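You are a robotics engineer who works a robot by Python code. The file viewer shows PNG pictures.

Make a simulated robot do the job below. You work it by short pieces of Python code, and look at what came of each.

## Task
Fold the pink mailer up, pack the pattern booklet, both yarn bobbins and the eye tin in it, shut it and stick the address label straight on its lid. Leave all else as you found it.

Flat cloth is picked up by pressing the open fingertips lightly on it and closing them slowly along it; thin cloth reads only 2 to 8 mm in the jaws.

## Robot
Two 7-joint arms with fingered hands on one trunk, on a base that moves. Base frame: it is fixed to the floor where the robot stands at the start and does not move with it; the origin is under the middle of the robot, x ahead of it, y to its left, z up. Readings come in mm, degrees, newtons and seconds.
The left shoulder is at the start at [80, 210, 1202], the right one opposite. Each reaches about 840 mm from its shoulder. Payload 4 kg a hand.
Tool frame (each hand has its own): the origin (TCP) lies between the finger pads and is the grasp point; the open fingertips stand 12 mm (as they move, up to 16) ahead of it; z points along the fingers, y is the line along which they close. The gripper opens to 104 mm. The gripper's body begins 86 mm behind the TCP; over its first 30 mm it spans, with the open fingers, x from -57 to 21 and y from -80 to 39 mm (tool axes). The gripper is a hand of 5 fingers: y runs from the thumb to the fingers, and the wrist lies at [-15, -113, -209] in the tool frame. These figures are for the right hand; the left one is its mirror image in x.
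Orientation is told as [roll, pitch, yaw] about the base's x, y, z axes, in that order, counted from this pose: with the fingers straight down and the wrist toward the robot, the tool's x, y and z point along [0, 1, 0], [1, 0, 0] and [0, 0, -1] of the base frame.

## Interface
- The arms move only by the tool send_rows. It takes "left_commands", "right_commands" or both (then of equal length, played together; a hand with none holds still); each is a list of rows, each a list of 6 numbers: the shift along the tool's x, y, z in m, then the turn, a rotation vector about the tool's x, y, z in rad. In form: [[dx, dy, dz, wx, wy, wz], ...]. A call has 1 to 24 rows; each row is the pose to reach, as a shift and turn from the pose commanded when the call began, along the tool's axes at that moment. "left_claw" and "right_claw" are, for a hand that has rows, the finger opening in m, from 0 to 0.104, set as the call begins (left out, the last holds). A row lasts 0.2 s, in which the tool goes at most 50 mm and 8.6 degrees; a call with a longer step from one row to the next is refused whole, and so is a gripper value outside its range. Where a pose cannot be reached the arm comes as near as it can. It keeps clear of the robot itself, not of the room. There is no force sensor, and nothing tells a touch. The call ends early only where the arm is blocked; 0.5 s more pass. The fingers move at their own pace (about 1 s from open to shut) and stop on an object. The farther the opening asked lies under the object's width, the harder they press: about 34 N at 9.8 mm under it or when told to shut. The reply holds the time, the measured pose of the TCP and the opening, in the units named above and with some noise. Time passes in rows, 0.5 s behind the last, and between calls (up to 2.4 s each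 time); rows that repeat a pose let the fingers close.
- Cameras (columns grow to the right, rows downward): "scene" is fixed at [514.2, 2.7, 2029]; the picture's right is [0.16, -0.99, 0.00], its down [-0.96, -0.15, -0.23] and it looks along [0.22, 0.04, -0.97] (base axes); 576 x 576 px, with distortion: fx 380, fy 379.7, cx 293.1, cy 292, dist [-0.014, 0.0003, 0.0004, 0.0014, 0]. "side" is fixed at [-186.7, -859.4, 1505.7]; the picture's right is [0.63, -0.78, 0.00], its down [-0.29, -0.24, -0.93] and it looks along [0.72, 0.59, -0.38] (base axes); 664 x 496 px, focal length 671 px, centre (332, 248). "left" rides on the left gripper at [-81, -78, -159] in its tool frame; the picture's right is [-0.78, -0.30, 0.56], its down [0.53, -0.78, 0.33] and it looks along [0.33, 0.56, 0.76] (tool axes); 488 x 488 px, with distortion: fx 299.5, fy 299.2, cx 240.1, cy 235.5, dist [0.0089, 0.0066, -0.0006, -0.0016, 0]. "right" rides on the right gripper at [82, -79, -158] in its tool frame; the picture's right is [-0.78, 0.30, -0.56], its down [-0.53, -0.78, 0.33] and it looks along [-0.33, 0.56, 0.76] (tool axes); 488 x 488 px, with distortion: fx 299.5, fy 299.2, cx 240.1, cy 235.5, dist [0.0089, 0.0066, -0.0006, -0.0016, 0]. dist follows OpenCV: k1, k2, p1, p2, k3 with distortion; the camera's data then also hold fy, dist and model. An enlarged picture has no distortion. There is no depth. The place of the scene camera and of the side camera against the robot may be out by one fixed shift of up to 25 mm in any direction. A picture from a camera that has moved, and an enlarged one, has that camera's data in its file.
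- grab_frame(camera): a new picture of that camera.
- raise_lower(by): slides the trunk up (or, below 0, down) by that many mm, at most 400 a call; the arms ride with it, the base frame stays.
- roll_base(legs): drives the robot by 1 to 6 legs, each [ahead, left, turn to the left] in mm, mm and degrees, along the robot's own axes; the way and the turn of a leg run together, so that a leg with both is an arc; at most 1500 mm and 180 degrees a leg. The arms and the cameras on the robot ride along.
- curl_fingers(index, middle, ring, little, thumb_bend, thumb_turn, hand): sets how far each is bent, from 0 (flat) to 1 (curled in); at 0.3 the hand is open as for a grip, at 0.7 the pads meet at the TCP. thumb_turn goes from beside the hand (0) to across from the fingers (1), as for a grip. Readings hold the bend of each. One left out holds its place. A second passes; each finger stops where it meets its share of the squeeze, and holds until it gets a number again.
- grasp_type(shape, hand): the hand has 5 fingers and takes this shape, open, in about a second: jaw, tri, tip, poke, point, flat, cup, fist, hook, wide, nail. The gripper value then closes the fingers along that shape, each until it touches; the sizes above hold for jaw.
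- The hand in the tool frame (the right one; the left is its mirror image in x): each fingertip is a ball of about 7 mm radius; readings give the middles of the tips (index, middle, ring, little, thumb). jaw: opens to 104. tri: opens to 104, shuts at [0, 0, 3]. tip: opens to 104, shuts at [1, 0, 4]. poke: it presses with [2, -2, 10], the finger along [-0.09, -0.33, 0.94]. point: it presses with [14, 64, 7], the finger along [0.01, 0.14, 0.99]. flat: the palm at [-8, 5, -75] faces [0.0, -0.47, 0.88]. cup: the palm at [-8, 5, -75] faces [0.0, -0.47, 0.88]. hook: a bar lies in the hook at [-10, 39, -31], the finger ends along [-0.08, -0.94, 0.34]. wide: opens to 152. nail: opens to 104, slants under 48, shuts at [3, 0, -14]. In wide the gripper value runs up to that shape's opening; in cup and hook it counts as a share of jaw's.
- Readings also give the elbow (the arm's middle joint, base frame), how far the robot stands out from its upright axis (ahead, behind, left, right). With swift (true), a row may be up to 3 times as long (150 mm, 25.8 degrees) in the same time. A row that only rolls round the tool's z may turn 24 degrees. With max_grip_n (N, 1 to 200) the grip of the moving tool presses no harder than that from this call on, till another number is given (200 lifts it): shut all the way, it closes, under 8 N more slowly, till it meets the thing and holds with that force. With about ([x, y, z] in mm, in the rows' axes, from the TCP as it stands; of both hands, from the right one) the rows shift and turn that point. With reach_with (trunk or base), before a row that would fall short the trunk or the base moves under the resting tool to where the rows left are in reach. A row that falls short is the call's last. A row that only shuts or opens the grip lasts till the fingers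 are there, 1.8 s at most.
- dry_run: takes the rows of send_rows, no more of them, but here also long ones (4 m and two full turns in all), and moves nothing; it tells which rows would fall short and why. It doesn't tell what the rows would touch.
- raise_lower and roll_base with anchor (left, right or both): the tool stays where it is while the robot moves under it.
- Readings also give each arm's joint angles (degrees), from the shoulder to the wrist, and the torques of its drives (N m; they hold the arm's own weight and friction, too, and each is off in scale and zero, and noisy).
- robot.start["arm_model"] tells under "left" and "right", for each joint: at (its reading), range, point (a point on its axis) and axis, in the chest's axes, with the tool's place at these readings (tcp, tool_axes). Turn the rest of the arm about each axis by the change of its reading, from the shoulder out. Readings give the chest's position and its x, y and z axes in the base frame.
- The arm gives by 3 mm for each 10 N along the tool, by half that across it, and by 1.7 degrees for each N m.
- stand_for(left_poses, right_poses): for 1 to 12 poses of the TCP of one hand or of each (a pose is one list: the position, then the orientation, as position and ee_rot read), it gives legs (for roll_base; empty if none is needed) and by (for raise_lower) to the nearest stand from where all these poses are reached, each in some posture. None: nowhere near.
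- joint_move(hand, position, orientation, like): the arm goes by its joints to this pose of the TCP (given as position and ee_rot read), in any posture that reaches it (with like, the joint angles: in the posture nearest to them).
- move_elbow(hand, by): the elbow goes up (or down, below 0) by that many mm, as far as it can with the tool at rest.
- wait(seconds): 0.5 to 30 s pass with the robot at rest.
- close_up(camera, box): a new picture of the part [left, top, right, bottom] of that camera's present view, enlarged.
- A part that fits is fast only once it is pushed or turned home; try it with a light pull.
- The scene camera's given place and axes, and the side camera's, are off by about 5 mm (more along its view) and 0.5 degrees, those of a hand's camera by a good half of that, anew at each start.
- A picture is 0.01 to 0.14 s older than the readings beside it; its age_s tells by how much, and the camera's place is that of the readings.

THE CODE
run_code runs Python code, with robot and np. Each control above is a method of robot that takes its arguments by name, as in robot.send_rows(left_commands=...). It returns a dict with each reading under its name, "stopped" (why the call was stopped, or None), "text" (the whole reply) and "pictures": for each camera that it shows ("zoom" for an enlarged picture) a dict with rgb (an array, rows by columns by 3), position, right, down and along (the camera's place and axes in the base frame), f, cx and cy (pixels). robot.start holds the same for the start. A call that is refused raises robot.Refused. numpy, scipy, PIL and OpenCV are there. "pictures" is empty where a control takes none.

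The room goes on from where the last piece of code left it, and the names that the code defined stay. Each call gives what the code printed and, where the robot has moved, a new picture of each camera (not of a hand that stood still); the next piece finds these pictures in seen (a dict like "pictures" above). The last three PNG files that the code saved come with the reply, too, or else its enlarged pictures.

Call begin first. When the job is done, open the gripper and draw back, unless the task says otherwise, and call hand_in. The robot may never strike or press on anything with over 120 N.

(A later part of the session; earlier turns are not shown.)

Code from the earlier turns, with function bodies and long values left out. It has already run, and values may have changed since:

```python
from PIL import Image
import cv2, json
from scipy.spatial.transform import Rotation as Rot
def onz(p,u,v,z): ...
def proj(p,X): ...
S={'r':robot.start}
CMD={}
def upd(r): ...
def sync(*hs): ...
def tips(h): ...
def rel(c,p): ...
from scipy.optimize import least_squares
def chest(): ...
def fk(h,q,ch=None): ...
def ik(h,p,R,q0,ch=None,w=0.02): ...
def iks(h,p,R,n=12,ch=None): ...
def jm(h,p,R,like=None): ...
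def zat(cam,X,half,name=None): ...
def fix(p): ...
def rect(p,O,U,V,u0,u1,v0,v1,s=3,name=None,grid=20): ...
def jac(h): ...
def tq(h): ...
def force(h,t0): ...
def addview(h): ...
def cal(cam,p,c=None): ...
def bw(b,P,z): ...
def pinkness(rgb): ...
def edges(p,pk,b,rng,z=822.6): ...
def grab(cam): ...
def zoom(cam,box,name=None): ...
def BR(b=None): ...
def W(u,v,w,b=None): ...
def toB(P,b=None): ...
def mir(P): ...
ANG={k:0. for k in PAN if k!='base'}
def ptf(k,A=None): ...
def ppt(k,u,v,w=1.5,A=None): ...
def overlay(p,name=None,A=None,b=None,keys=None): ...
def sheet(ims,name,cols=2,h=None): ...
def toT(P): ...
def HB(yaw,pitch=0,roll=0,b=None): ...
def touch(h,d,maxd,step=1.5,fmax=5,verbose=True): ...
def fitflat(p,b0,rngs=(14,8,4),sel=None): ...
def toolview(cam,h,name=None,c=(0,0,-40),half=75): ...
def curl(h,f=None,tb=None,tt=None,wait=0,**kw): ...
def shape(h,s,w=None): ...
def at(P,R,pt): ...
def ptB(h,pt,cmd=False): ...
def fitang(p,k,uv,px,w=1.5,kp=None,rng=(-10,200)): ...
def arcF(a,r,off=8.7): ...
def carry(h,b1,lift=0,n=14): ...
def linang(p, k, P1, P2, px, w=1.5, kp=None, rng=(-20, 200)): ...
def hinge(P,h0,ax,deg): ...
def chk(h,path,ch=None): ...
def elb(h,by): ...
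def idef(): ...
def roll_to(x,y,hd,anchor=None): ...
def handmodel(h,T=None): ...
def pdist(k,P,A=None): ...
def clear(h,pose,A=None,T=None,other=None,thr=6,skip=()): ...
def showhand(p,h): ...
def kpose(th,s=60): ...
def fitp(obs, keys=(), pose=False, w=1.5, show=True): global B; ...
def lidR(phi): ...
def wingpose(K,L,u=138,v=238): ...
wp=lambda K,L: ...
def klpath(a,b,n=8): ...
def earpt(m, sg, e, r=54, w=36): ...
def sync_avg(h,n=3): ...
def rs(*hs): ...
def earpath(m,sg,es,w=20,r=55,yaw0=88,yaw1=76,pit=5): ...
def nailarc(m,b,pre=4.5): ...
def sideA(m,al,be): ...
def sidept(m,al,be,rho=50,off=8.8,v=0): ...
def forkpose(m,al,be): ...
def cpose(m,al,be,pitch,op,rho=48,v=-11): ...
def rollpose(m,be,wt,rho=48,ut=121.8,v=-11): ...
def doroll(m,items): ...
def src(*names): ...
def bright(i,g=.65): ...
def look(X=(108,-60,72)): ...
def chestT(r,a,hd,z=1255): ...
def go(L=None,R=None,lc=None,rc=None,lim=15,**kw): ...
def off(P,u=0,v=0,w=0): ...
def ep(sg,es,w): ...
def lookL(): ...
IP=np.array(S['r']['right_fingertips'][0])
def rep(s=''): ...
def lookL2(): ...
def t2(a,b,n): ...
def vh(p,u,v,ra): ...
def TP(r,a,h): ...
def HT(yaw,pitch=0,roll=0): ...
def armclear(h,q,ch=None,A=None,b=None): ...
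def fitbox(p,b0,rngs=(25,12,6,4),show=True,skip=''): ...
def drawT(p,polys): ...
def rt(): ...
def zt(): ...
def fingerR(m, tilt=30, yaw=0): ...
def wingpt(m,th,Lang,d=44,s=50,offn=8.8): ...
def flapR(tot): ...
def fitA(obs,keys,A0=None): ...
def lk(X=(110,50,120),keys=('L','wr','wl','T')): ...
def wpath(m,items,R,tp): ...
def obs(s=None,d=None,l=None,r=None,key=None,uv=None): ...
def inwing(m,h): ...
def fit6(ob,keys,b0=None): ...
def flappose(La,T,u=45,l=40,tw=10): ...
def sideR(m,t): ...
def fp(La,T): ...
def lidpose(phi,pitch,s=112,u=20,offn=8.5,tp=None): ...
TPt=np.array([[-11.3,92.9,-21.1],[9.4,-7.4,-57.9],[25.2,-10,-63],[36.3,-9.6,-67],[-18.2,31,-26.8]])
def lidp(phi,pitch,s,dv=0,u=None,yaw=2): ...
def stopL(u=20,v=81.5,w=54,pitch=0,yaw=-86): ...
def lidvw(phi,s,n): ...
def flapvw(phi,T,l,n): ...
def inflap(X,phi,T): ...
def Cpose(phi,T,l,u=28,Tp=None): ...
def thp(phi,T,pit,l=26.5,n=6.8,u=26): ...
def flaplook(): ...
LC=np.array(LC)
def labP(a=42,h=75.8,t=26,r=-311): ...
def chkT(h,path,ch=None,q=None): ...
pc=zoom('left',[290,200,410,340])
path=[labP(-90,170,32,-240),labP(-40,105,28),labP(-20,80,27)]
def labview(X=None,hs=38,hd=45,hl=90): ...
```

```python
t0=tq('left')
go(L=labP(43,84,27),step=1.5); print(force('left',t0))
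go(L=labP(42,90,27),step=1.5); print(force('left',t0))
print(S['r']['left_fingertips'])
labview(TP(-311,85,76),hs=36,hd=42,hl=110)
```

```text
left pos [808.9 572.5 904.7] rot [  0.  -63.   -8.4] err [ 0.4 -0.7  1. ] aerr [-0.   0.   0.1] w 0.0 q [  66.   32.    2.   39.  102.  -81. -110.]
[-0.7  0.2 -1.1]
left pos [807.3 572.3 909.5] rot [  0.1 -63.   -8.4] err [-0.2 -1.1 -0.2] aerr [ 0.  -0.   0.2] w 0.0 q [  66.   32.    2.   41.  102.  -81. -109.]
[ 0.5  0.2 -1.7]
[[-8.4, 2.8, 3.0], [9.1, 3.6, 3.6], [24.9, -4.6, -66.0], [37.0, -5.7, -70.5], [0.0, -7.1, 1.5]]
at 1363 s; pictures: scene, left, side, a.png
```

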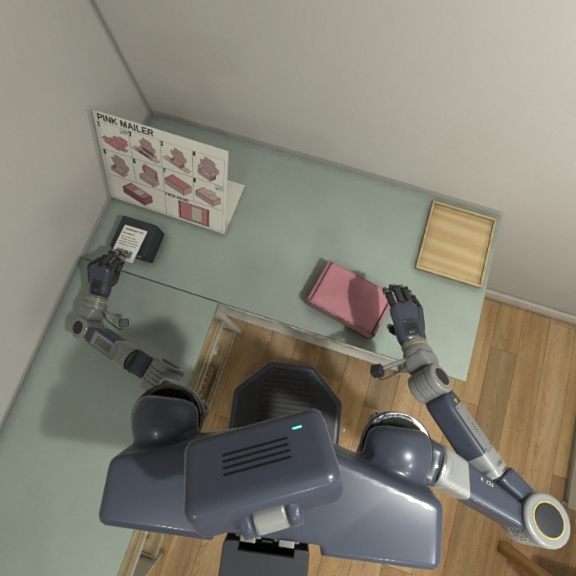

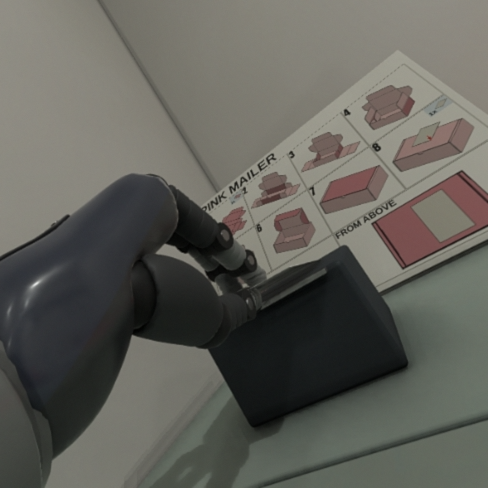

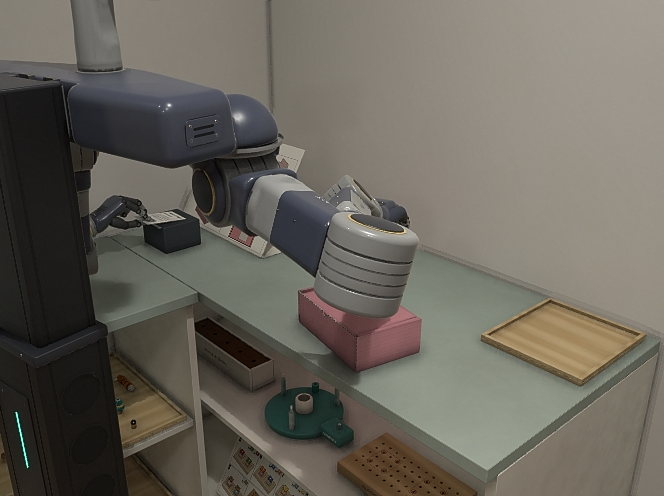

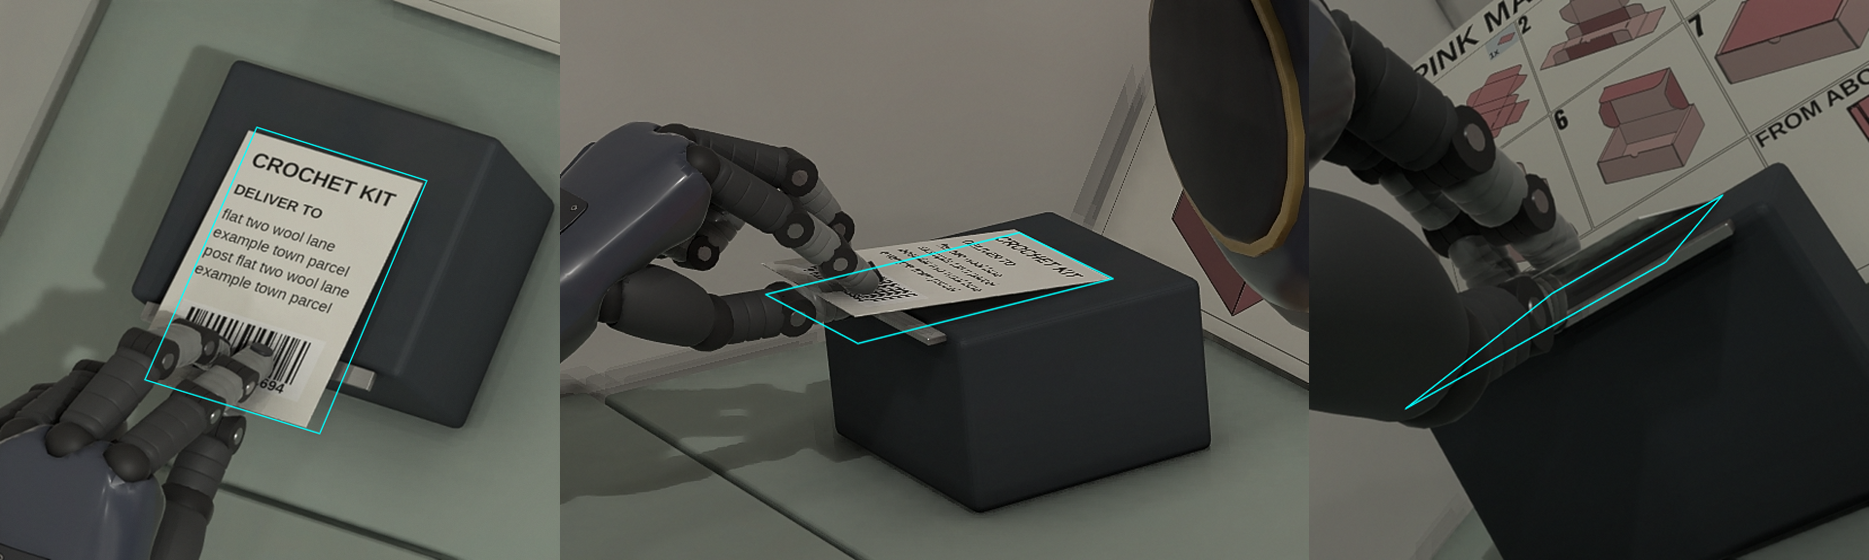

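```python
go(L=[labP(43,100,27),labP(45,112,27)],step=3); print(force('left',t0))
labview(TP(-311,85,86),hs=36,hd=42,hl=110); import shutil; shutil.copy('a.png','b.png')
go(L=[labP(48,125,27),labP(48,145,27)],step=4); print(S['r']['left_fingertips'])
labview(TP(-311,85,110),hs=36,hd=42,hl=110)
```

```text
left pos [810.4 572.6 932.9] rot [  0.1 -62.8  -8.6] err [-0.1 -0.3  1.2] aerr [ 0.1  0.2 -0. ] w 0.0 q [  66.   31.    2.   47.  101.  -80. -104.]
[-0.3 -0.7 -2.2]
left pos [812.4 571.7 965.3] rot [  0.1 -62.8  -8.6] err [-1.  -0.8  0.6] aerr [ 0.1  0.2 -0. ] w 0.0 q [ 65.  31.   2.  54. 100. -78. -98.]
[[-9.0, 0.8, 3.9], [9.8, 3.8, 2.4], [24.9, -4.6, -66.0], [37.0, -5.7, -70.5], [0.0, -7.1, 1.5]]
at 1368 s; pictures: scene, left, side, b.png, a.png
```

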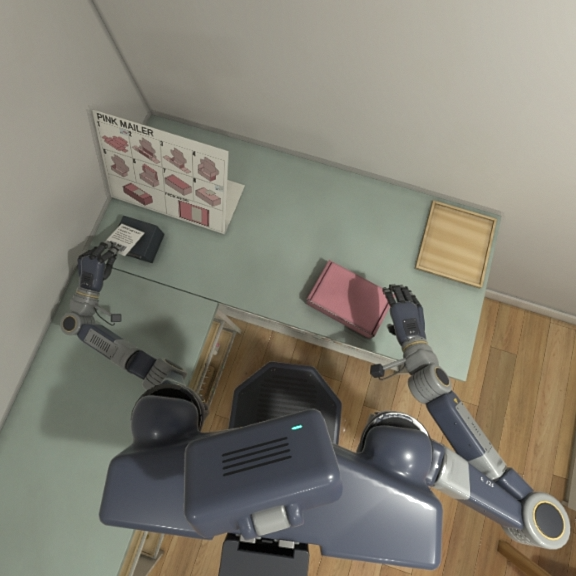

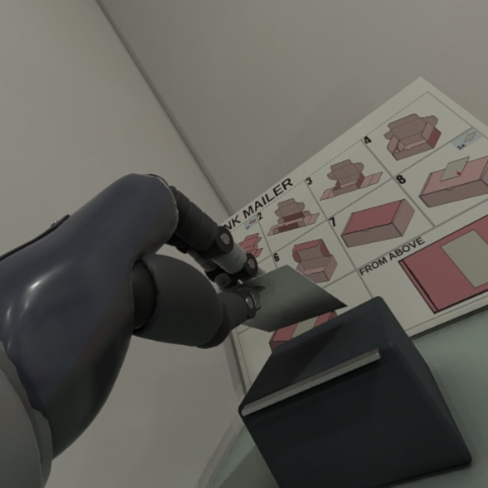

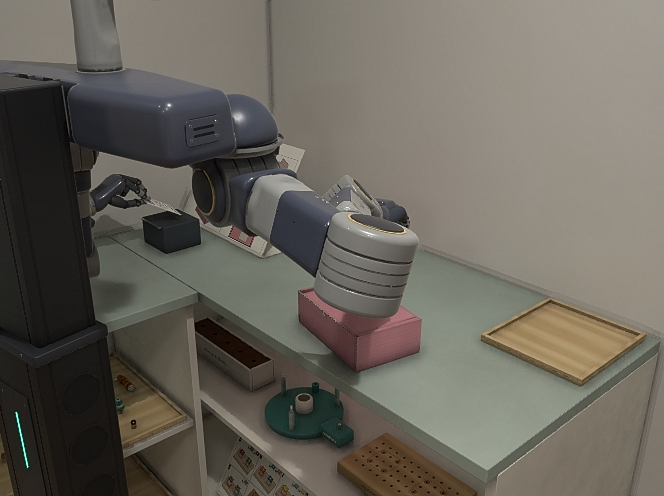

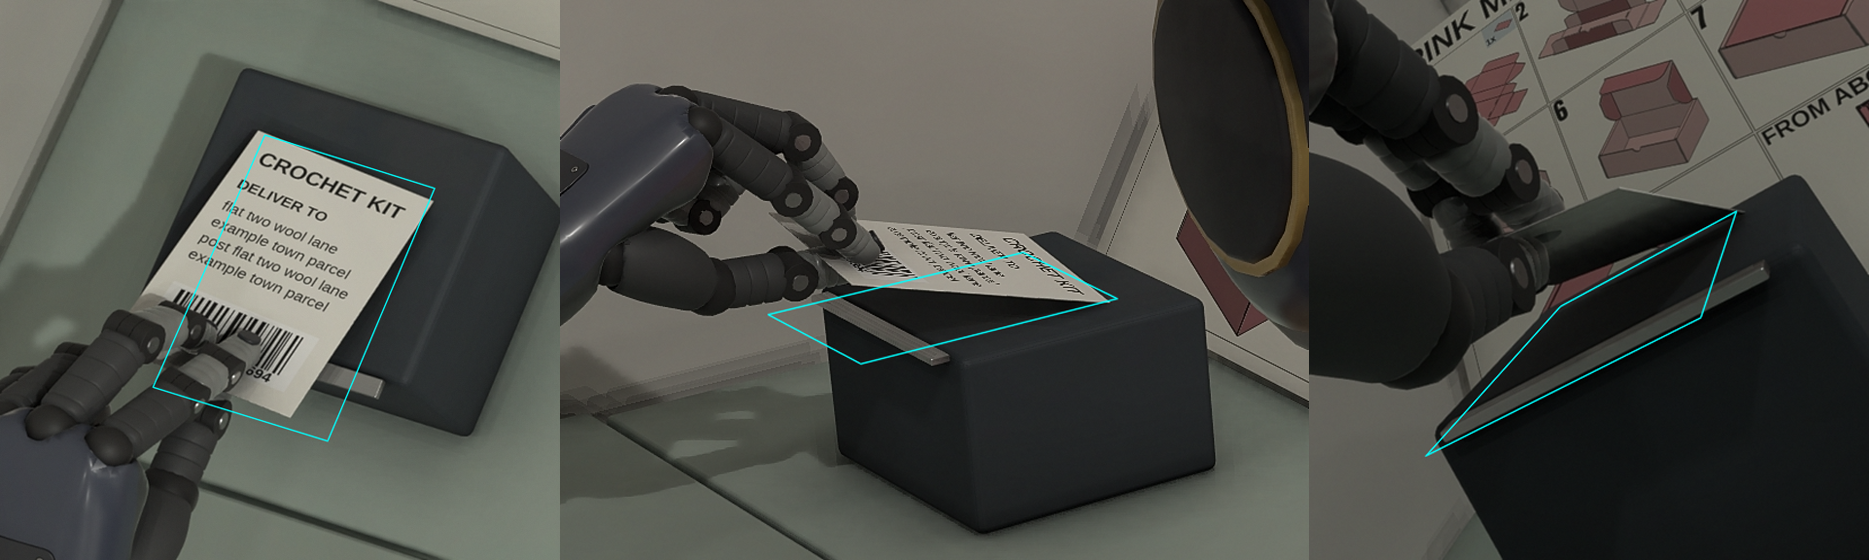

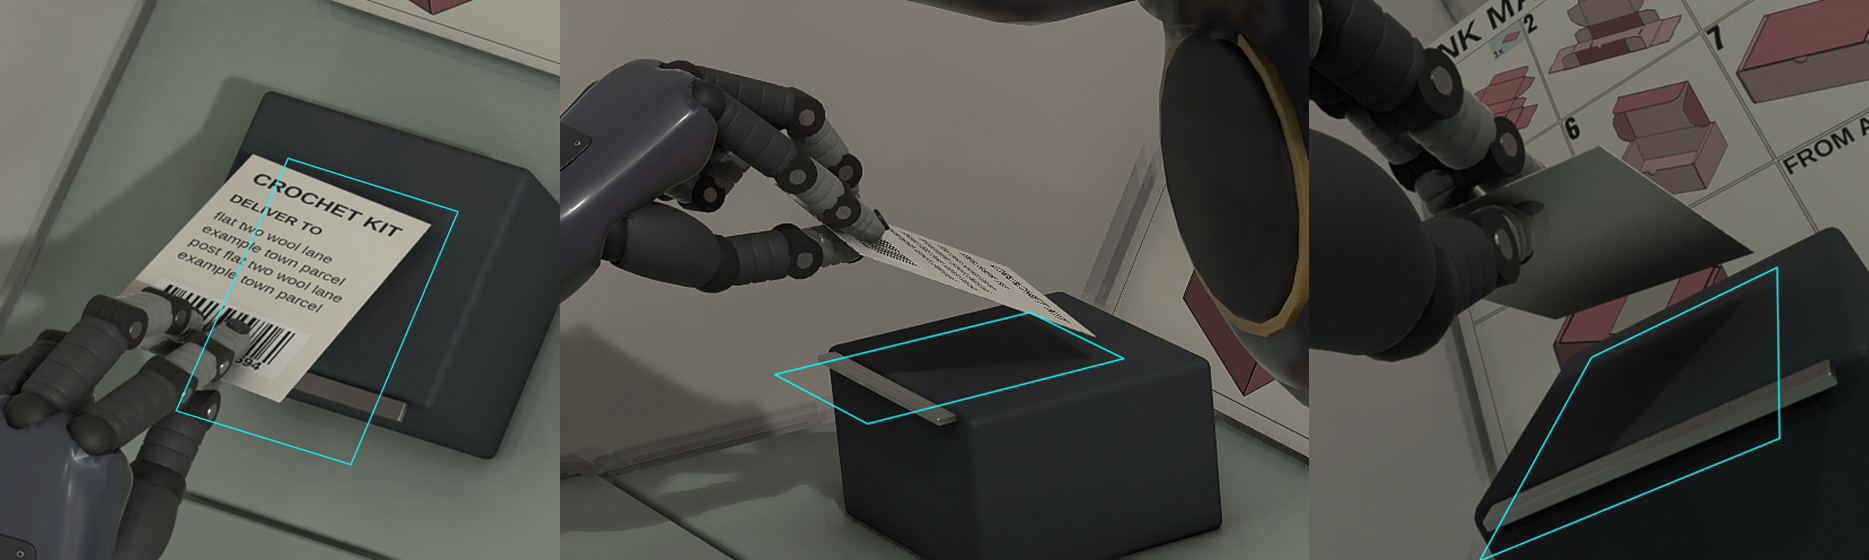

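```python
go(L=[labP(30,175,24),labP(-70,215,22,-270),labP(-100,225,22,-170)],step=12)
ANG['L']=90.5; ANG['T']=89; ANG['F']=90; ANG['wl']=ANG['wr']=89
def placeP(u=20,v=-45,w=92,t=33): return (W(u,v,w),HB(0,-(90-t)))
def holdP(u=20,v=50,w=85,yaw=60,pit=-15): return at(W(u,v,w),HB(yaw,pit),IP)
TPR=TPt*[-1,1,1]; TPR[0]=IP
for uu_,vv_ in [(100,-560),(100,-600),(160,-580)]:
    X=toT(W(uu_,vv_,0)); ch=chestT(X[0],X[1],-20.6,1236); print(X.round())
    chkT('left',[placeP(v=-100,w=200),placeP(),placeP(v=-110)],ch); chkT('right',[holdP(w=150),holdP(),holdP(v=-45),holdP(u=-10)],ch)
print(clear('right',holdP(),T=TPR,other=(*placeP(),S['r']['left_fingertips']),thr=10)); print(clear('left',placeP(),thr=10))
```

```text
left pos [ 646.4  454.5 1044.9] rot [ -0.4 -67.9  -8.2] err [ 0.2 -0.4  0.2] aerr [-0.1  0.1 -0.1] w 0.0 q [ 80.   3.   9.  99. 106. -96. -76.]
[ 379. -440.    0.]
left [  50.  -44.  -52.  119.   99.   -8. -132.] e 0.1 mg 22 elbow [ 311. -502.  209.] wr [ 333. -202.  219.]
left [  75.  -43.  -53.   93.  111.  -30. -149.] e 0.0 mg 23 elbow [ 373. -432.  205.] wr [ 344. -148.  111.]
left [  64.  -51.  -39.  100.  114.  -37. -152.] e 0.0 mg 15 elbow [ 373. -481.  239.] wr [ 330. -212.  111.]
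right [ 23.  60. -70.  70.  76. -49. -27.] e 0.0 mg 64 elbow [ 765. -210.  260.] wr [614.  46. 308.]
right [ 17.  46. -54.  64.  66. -51. -39.] e 0.0 mg 62 elbow [ 718. -233.  201.] wr [614.  46. 243.]
right [ 30.  32. -62.  89.  52. -56. -29.] e 0.0 mg 58 elbow [ 716. -308.  157.] wr [594. -47. 243.]
right [ 11.  46. -50.  62.  62. -51. -37.] e 0.0 mg 60 elbow [ 696. -224.  198.] wr [585.  52. 243.]
[ 370. -479.    0.]
left [ 53. -31. -61. 114. -41.  -3.  14.] e 0.1 mg 33 elbow [ 275. -492.  163.] wr [ 333. -202.  219.]
left [ 41.  -6. -60.  88.  59.  22. -64.] e 0.0 mg 59 elbow [ 188. -405.  120.] wr [ 344. -148.  111.]
left [  2. -16. -26.  96.  57.  27. -63.] e 0.0 mg 50 elbow [ 157. -456.  133.] wr [ 330. -212.  111.]
right [ 18.  65. -70.  58.  86. -47. -36.] e 0.0 mg 56 elbow [ 745. -224.  284.] wr [614.  46. 308.]
right [ 11.  52. -51.  51.  73. -50. -47.] e 0.0 mg 49 elbow [ 700. -242.  224.] wr [614.  46. 243.]
right [ 25.  38. -59.  79.  58. -54. -32.] e 0.0 mg 61 elbow [ 713. -315.  175.] wr [594. -47. 243.]
right [  3.  51. -40.  49.  65. -51. -46.] e 0.0 mg 47 elbow [ 665. -236.  215.] wr [585.  52. 243.]
[ 433. -472.    0.]
left [ 40. -28. -40. 120.  40.  -7. -57.] e 0.0 mg 27 elbow [ 306. -496.  160.] wr [ 333. -202.  219.]
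left [  6. -11. -16.  94.  40.  15. -43.] e 0.0 mg 53 elbow [ 232. -427.  126.] wr [ 344. -148.  111.]
left [-11. -23.  -5. 102.  46.  22. -47.] e 0.0 mg 43 elbow [ 191. -475.  148.] wr [ 330. -212.  111.]
right [ 10.  61. -63.  60.  72. -48. -26.] e 0.0 mg 58 elbow [ 770. -208.  263.] wr [614.  46. 308.]
right [  3.  50. -47.  53.  64. -48. -38.] e 0.0 mg 51 elbow [ 730. -231.  214.] wr [614.  46. 243.]
right [ 15.  37. -56.  80.  49. -52. -23.] e 0.0 mg 63 elbow [ 748. -295.  169.] wr [594. -47. 243.]
right [ -4.  50. -40.  50.  58. -47. -38.] e 0.0 mg 48 elbow [ 701. -224.  213.] wr [585.  52. 243.]
L:idx 2
F:thumb 7, L:thumb 4, T:thumb 9
at 1373 s; pictures: scene, left, side
```

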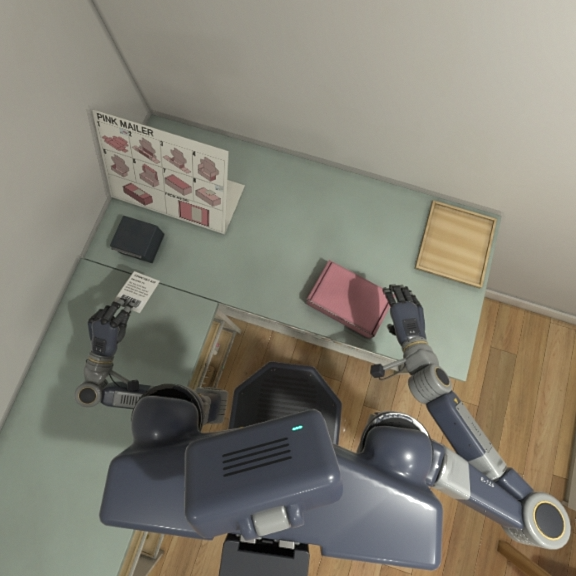

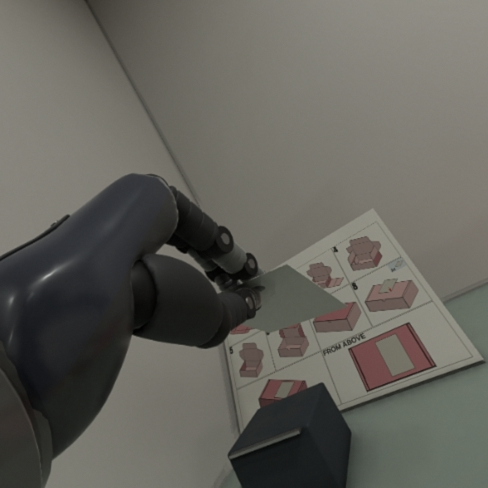

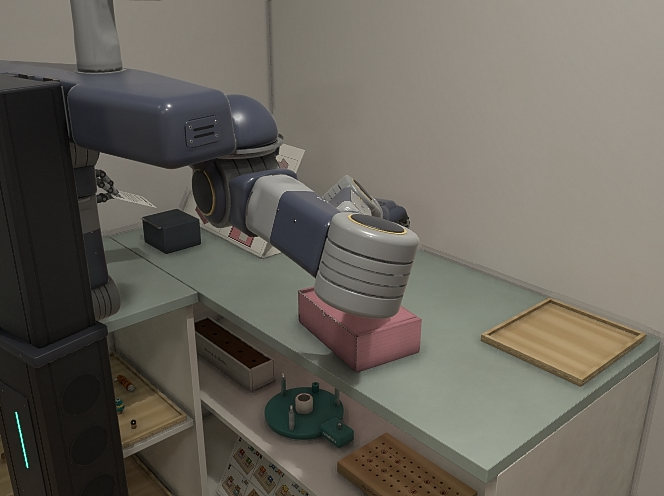

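```python
go(R=(TP(520,140,270),HT(50,-20)),step=30); print(toT(S['r']['right_elbow']).round())
X=W(195,-585,0); print(toT(X).round())
roll_to(X[0],X[1],-20.6)
print(toB(CMD['left'][0]).round(),toB(CMD['right'][0]).round(),toB(S['r']['left_elbow']).round(),toB(S['r']['right_elbow']).round(),S['r']['left_fingertips'])
```

```text
right pos [ 746.  -230.  1060.7] rot [ -0.3 -23.8  22.7] err [-35.6  33.  -29. ] aerr [  1.8  -3.4 -18.9] w 85.6 q [ 103.  103. -106.  135.   45.  -13.   47.]
03.0, -105.6, 135.4, 45.1, -12.7, 46.9]
right_joint torques: [-1.2, 7.63, 4.63, 0.68, 0.11, 0.88, -0.02]
right_elbow: [349.4, -483.3, 1309.8]
right hand out of reach, approached as far as the arm can: row 2 (row 2: the arm would meet the robot's body; short by 19.0 mm and 6.0 degrees)
right joints allow a turn about the tool's z of: [30.0, 0.0]
trunk travel left (down, up): [-611.0, 229.0]
robot x, y, heading: [341.4, 9.5, 1.7]
stands out: [462.0, 270.0, 544.0, 557.0]
chest position: [341.8, 4.7, 1235.9]
chest axes: [[0.9996, 0.0283, -0.0006], [-0.0283, 0.9996, 0.0005], [0.0006, -0.0004, 1.0]]
Traceback (most recent call last):
  File "code246", line 1, in <module>
    go(R=(TP(520,140,270),HT(50,-20)),step=30); print(toT(S['r']['right_elbow']).round())
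    ~~^^^^^^^^^^^^^^^^^^^^^^^^^^^^^^^^^^^^^^^^
  File "code114", line 11, in go
    print(S['r']['text'][-600:]); raise RuntimeError(f'{h} off by {e:.0f} mm {a:.1f} deg')
                                  ^^^^^^^^^^^^^^^^^^^^^^^^^^^^^^^^^^^^^^^^^^^^^^^^^^^^^^^^
RuntimeError: right off by 57 mm 19.3 deg
at 1374 s; pictures: scene, right, side
```

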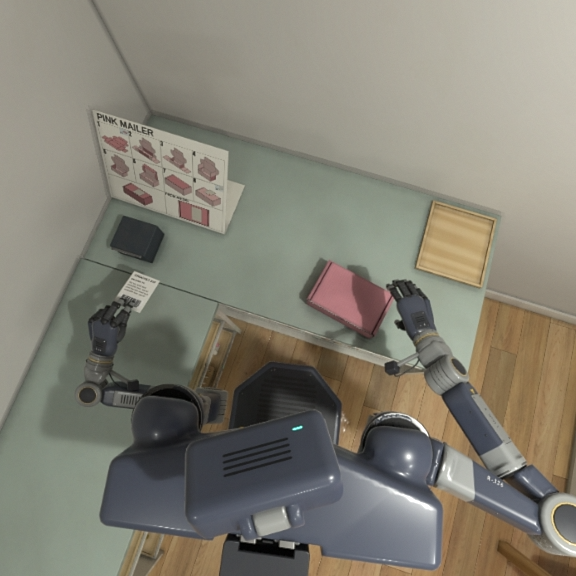

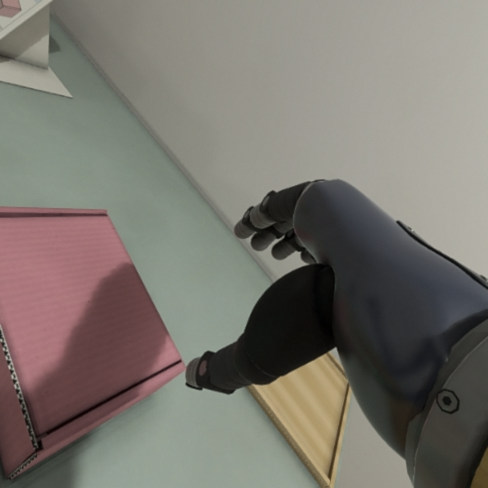

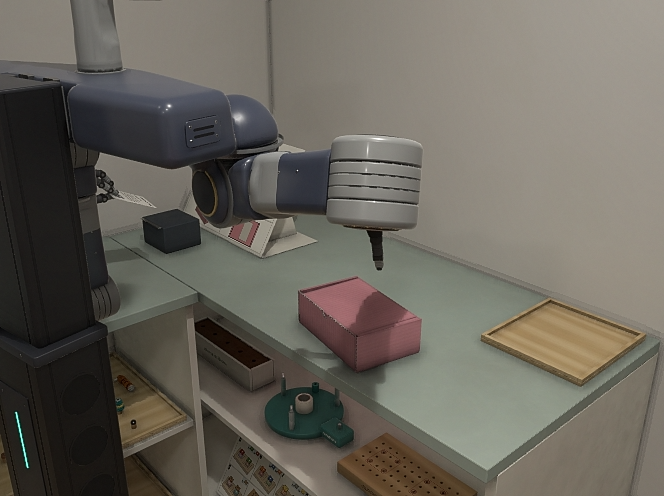

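```python
sync('right'); elb('right',-220); sync('right'); print(toT(S['r']['right_elbow']).round())
go(R=(TP(520,150,280),HT(40,-20)),step=30); print(toT(S['r']['right_elbow']).round(),S['r']['stands out'])
```

```text
right elbow [ 485. -305.  408.] [106.  89. -98. 135.  66. -26.  20.] None
[ 809. -271.  408.]
right pos [ 792.6 -265.1 1100.1] rot [  0.2 -20.3  31.4] err [ 1.1 -0.6  0.4] aerr [ 0.3 -0.2 -0. ] w 85.6 q [ 98.  94. -88. 117. 110. -34. -19.]
[ 815. -229.  441.] [512.0, 270.0, 543.0, 566.0]
at 1376 s; pictures: scene, right, side
```

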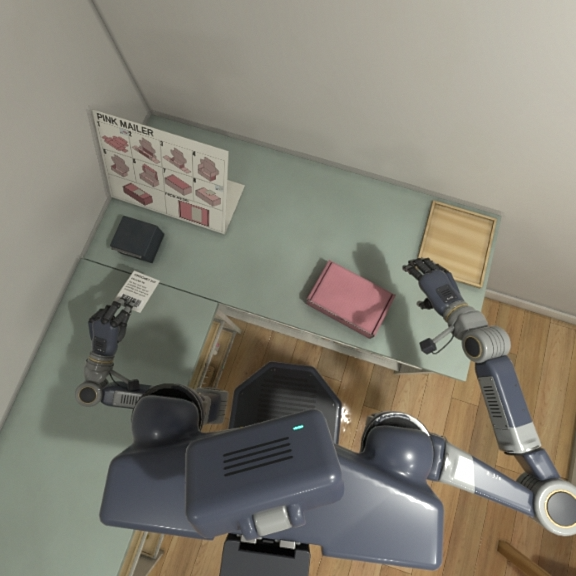

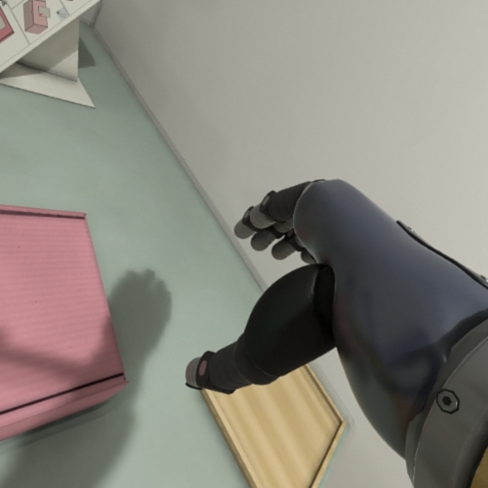

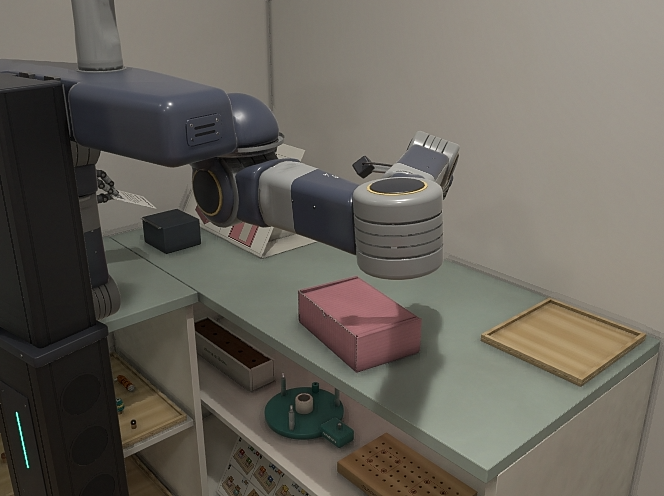

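```python
jm('right',TP(400,190,270),HT(40,-25),like=[30,45,-60,95,55,-55,-20]); print(toT(S['r']['right_elbow']).round(),S['r']['stands out'],S['r']['left_fingertips'])
if S['r']['stands out'][3]<520:
    X=W(195,-585,0); print(toT(X).round())
    roll_to(X[0],X[1],-20.6)
    print(toB(CMD['left'][0]).round(),toB(CMD['right'][0]).round(),toB(S['r']['left_elbow']).round(),toB(S['r']['right_elbow']).round(),S['r']['left_fingertips'])
```

```text
right pos [ 847.6 -152.5 1091.1] rot [ -0.3 -24.8  31.6] err [-1.2 -0.8  1.4] aerr [-0.3  0.  -0. ] w 85.6 q [ 71.  66. -76. 118.  61. -52.  13.]
[ 762. -102.  295.] [569.0, 270.0, 544.0, 551.0] [[-8.1, 0.9, 3.7], [9.8, 3.8, 2.4], [24.9, -4.6, -66.0], [37.0, -5.7, -70.5], [-0.3, -6.8, 3.2]]
at 1378 s; pictures: scene, right, side
```

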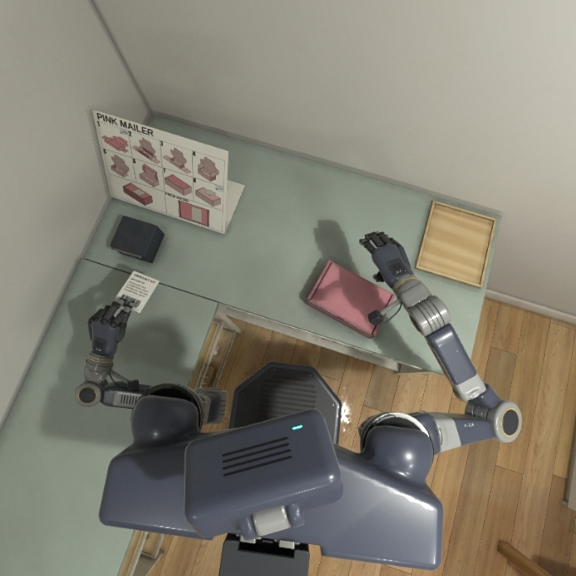

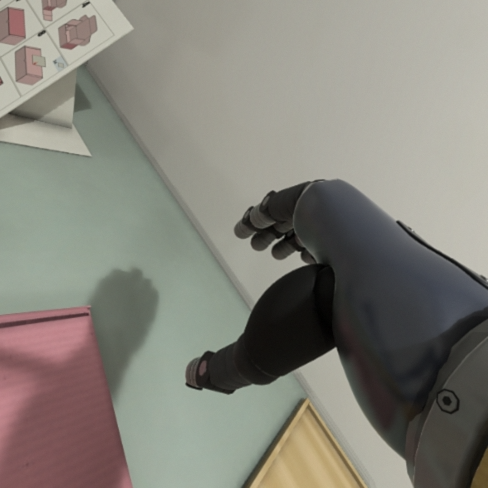

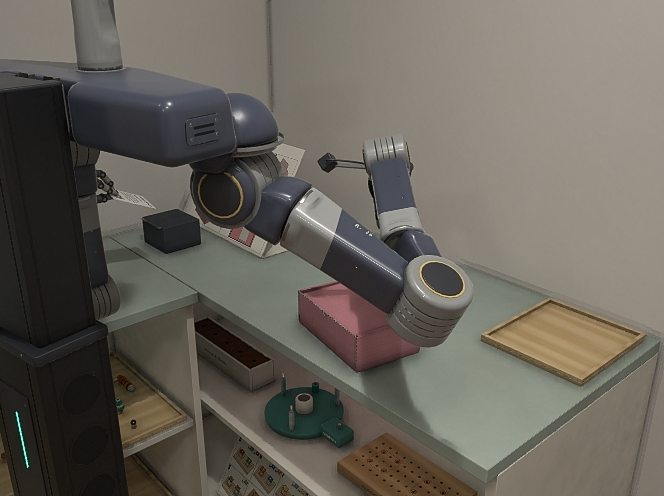

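```python
elb('right',-120); sync('right'); print(S['r']['stands out'],toT(S['r']['right_elbow']).round())
full=grab('scene'); print([toT(onz(full,*q,0)).round() for q in [(566,505),(576,415),(497,545)]])
X=W(195,-585,0); print(toT(X).round())
roll_to(X[0],X[1],-20.6)
print(toB(CMD['left'][0]).round(),toB(CMD['right'][0]).round(),toB(S['r']['left_elbow']).round(),toB(S['r']['right_elbow']).round(),S['r']['left_fingertips'])
```

```text
right elbow [ 289. -171.  177.] [ 52.  39. -46. 118.  51. -78.  -6.] None
[569.0, 270.0, 544.0, 429.0] [645. -99. 177.]
[array([1751., -337., -820.]), array([1739.,  100., -820.]), array([1459., -607., -820.])]
[ 466. -484.    0.]
[170.4, -127.4, -20.9] None [ 476.2 -484.5 -819.7]
[-239. -263.  226.] [375. -81. 271.] [  -9. -501.  118.] [ 564. -406.  176.] [[-8.1, 0.9, 3.7], [9.8, 3.8, 2.4], [24.9, -4.6, -66.0], [37.0, -5.7, -70.5], [0.5, -7.6, 1.5]]
at 1382 s; pictures: scene, right, left, side
```

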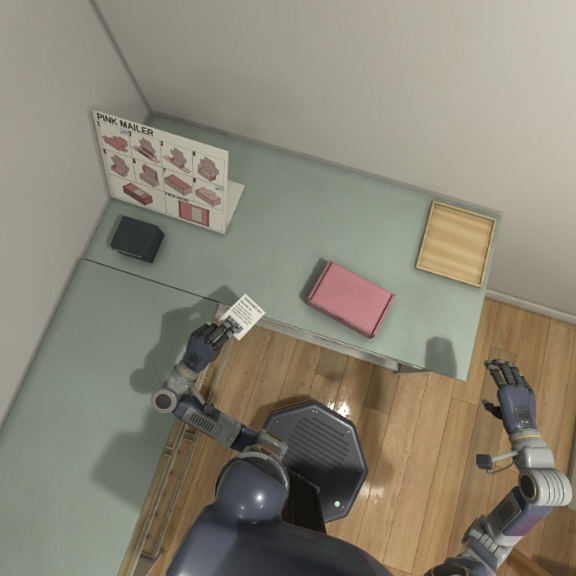

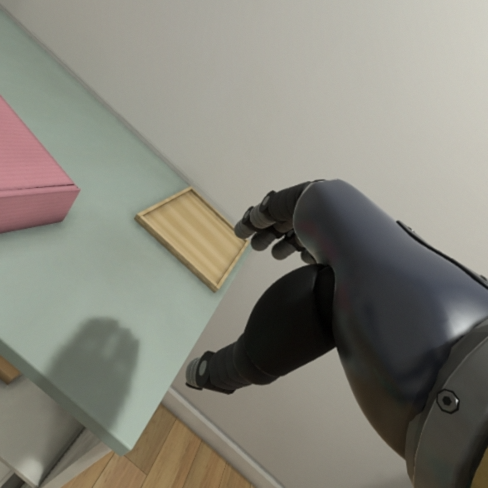

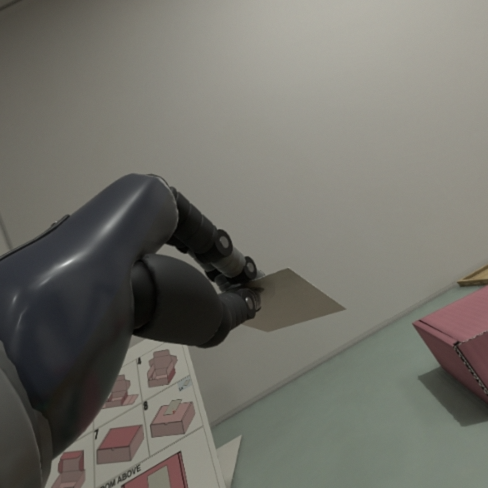

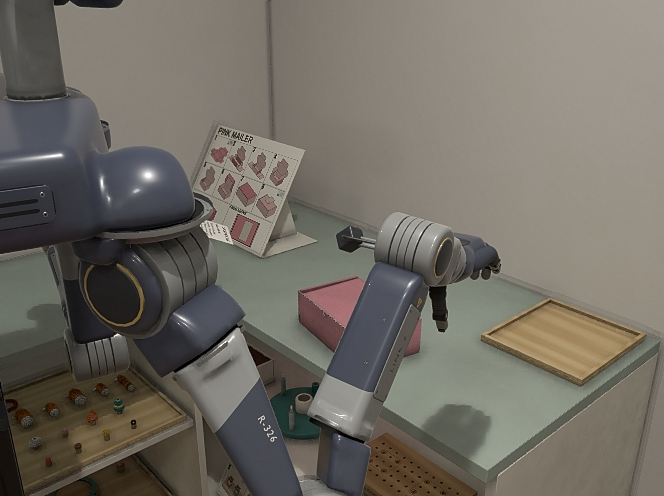

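```python
pathL=[(W(-120,-150,215),HB(0,-66)),placeP(20,-50,185,27)]
pathR=[at(W(230,60,200),HB(60,-20),IP)]
chkT('left',pathL); chkT('right',pathR)
upd(robot.grasp_type(shape='point',hand='right'))
go(L=pathL,R=pathR,step=25)
print(toB(S['r']['left_elbow']).round(),toB(S['r']['right_elbow']).round(),S['r']['left_fingertips'],S['r']['right_fingertips'])
def lab4(X=(20,0,130)):
    S['pics']=(zat('scene',W(*X),48),zat('side',W(*X),75),zat('left',W(*X),130),zat('right',W(*X),130))
    sheet([q['rgb'] for q in S['pics']],'a.png',2,600)
lab4()
```

```text
left [ 47. -20.   1. 117. 102. -47. -93.] e 0.0 mg 30 elbow [ 355. -463.  142.] wr [ 185. -222.  196.]
left [  58.  -19.  -47.  108.  100.  -15. -112.] e 0.0 mg 39 elbow [ 356. -451.  138.] wr [ 343. -154.  179.]
right [ 30.  58. -52.  66.  83. -62. -47.] e 0.0 mg 53 elbow [ 875. -281.  246.] wr [831.   3. 338.]
left pos [ 735.2 -142.5 1004.3] rot [ -0.3 -63.  -20.5] err [ 0.7 -0.1 -0.4] aerr [-0.1  0.  -0.1] w 0.0 q [  66.  -24.  -51.  108.   95.  -20. -111.]
right pos [ 729.4 -424.2  999.7] rot [  0.3 -20.2  39. ] err [1.5 1.6 0.2] aerr [ 0.3  0.  -0.3] w 95.8 q [ 27.  54. -45.  67.  77. -66. -47.]
[ 107. -573.  148.] [ 534. -302.  228.] [[-10.1, 1.0, 4.1], [7.8, 4.4, 1.9], [24.9, -4.6, -66.0], [37.0, -5.7, -70.5], [0.5, -7.6, 1.5]] [[13.9, 61.6, 0.3], [-8.8, -7.0, -56.7], [-25.6, -10.4, -62.6], [-37.0, -10.9, -66.5], [18.5, 30.9, -26.4]]
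at 1387 s; pictures: scene, right, left, side, a.png
```

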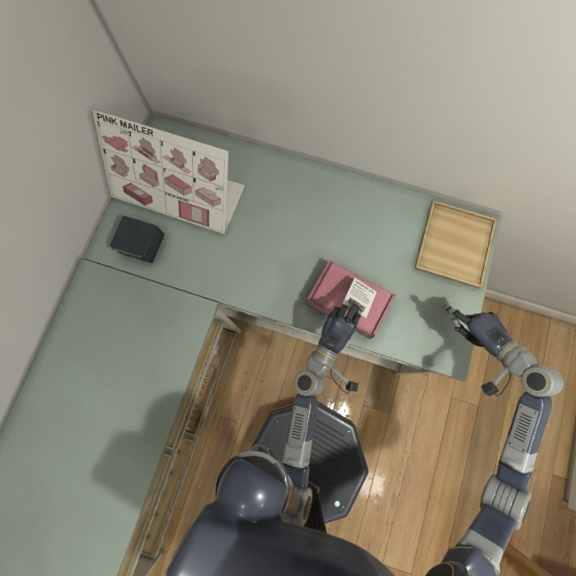

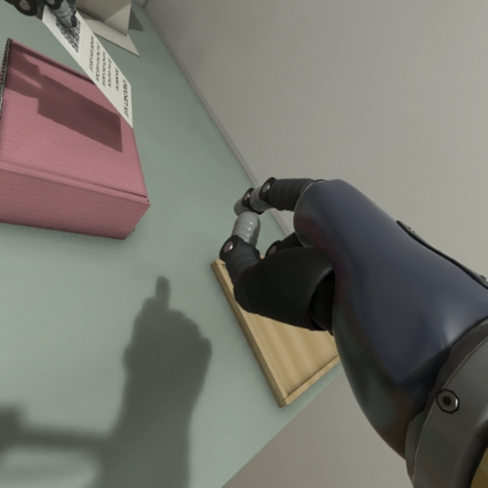

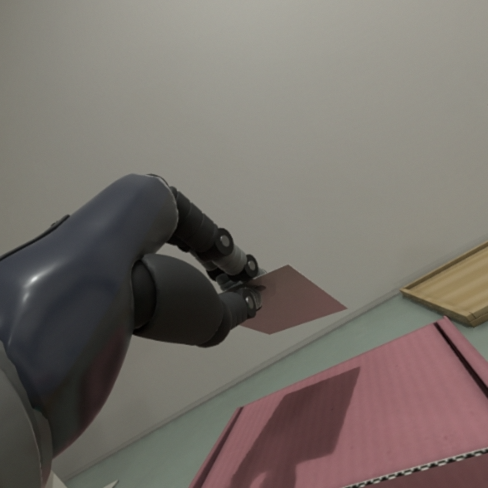

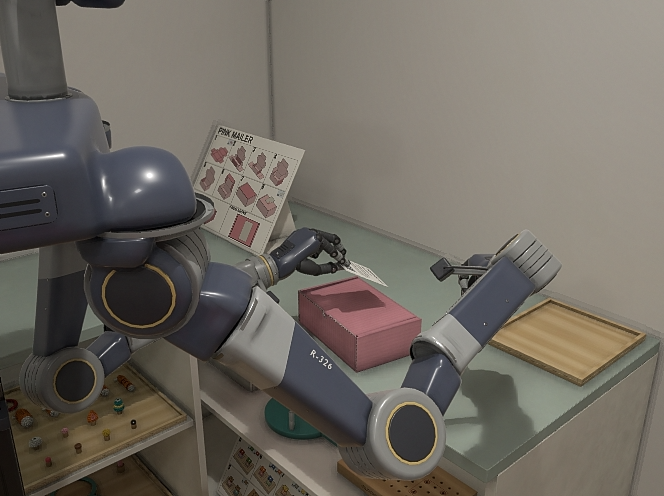

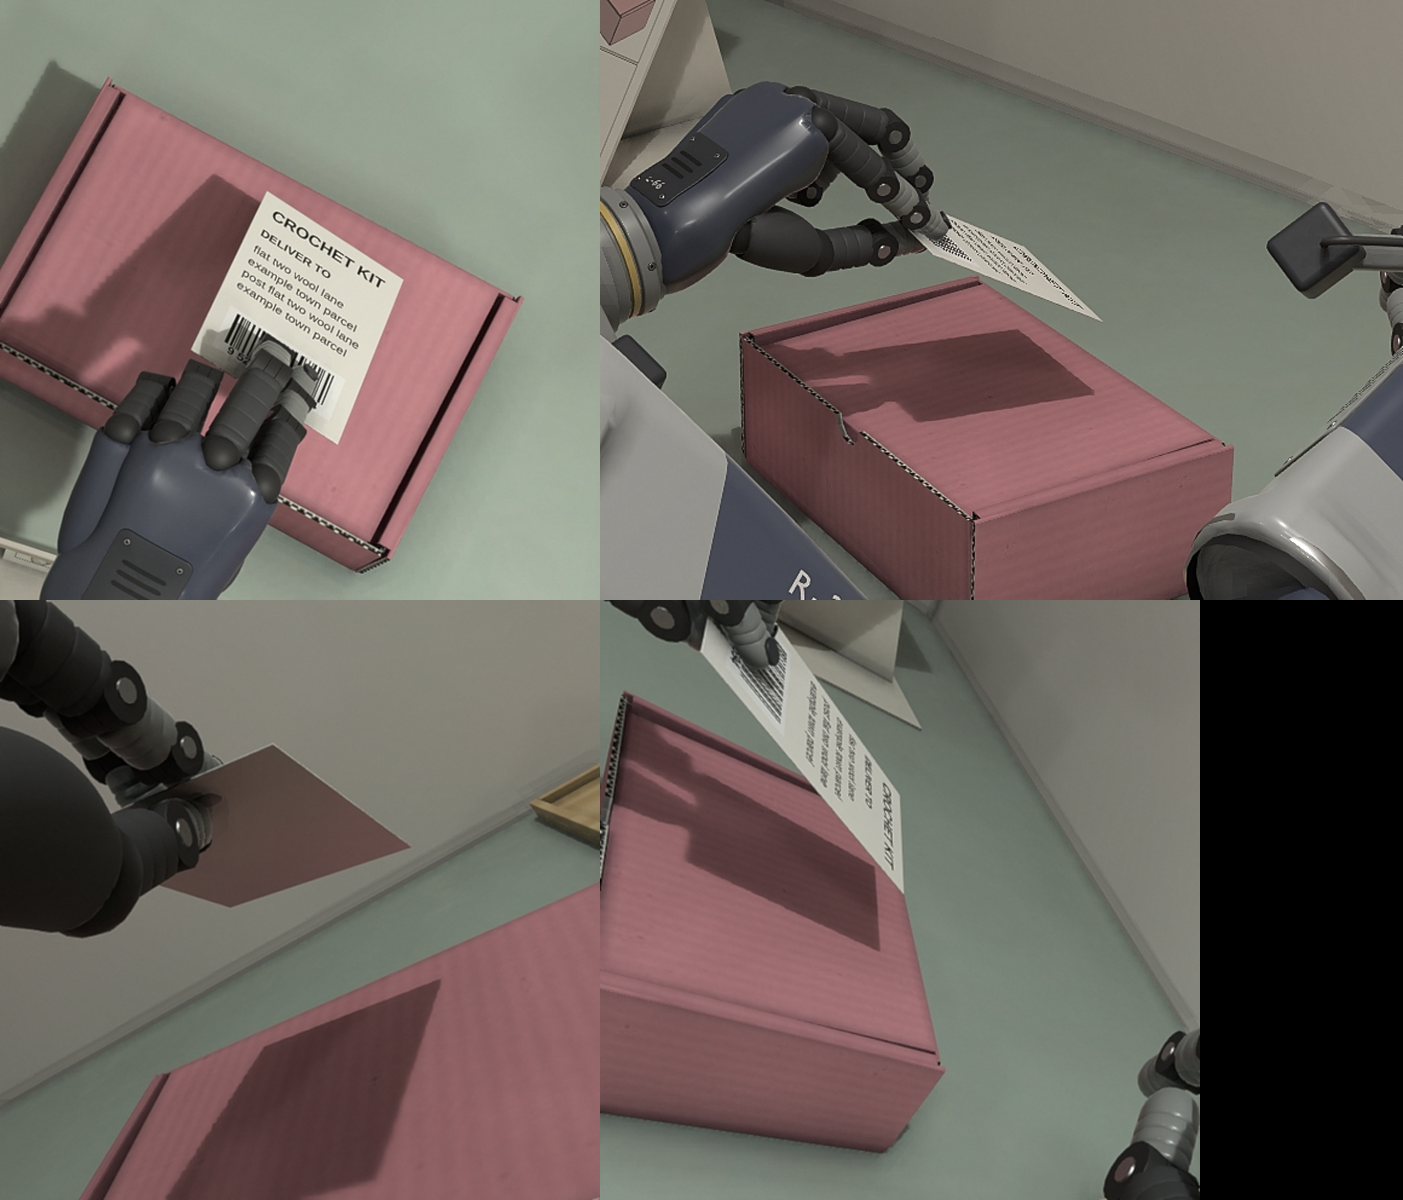

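```python
LCN={'FL':(-38,57.2),'FR':(38,57.2),'NR':(38,-57.2),'NL':(-38,-57.2)}
def px4(c,xy):
    i='sdlr'.index(c); o=[(0,0),(600,0),(0,600),(600,600)][i]; k=[576,496,488,488][i]/600
    return S['pics'][i],(np.array(xy,float)-o)*k
def labcorners(x): return {k:x[:3]+Rot.from_euler('yxz',x[3:],degrees=True).apply([*v,0]) for k,v in LCN.items()}
def fitlab(o,x0=(20,0,150,0,-25,0),wt={'s':1,'d':1,'l':.5,'r':.5}):
    def f(x):
        C=labcorners(x); return np.concatenate([(proj(px4(c,xy)[0],W(*C[k]))-px4(c,xy)[1])*wt[c] for c,k,xy in o])
    s=least_squares(f,np.array(x0,float),loss='soft_l1',f_scale=2); print('label c',s.x[:3].round(1),'roll,pitch,yaw',s.x[3:].round(1),'res',s.fun.round(1)); print({k:v.round(1).tolist() for k,v in labcorners(s.x).items()}); return s.x
o=[('s','FL',(268,192)),('s','FR',(404,280)),('s','NR',(338,443)),('s','NL',(191,349)),('d','FR',(1103,321)),('d','FL',(1027,250)),('d','NR',(930,255)),('l','NR',(273,744)),('l','FR',(411,847)),('l','FL',(229,907)),('r','FR',(903,893)),('r','FL',(899,793)),('r','NR',(701,650))]
xl=fitlab(o)
sheet([overlay(q,keys=('F','L','sl','sr')) for q in S['pics']],'b.png',2,600)
```

```text
label c [ 19.2 -11.6 158. ] roll,pitch,yaw [  8.4 -30.8   1.4] res [-0.8 -1.2 -0.3 -0.5 -0.9  0.7 -0.7 -0.6  0.8  3.1 -1.5  0.2  3.1  1.6 -0.6 -4.4 -0.  -2.9  0.6 -2.6 -0.4  0.3 -0.7  0.7 -1.4 -0.5]
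{'FL': [-19.7, 39.4, 133.5], 'FR': [55.6, 35.6, 124.0], 'NR': [58.0, -62.7, 182.5], 'NL': [-17.3, -58.8, 192.1]}
at 1387 s; pictures: b.png
```

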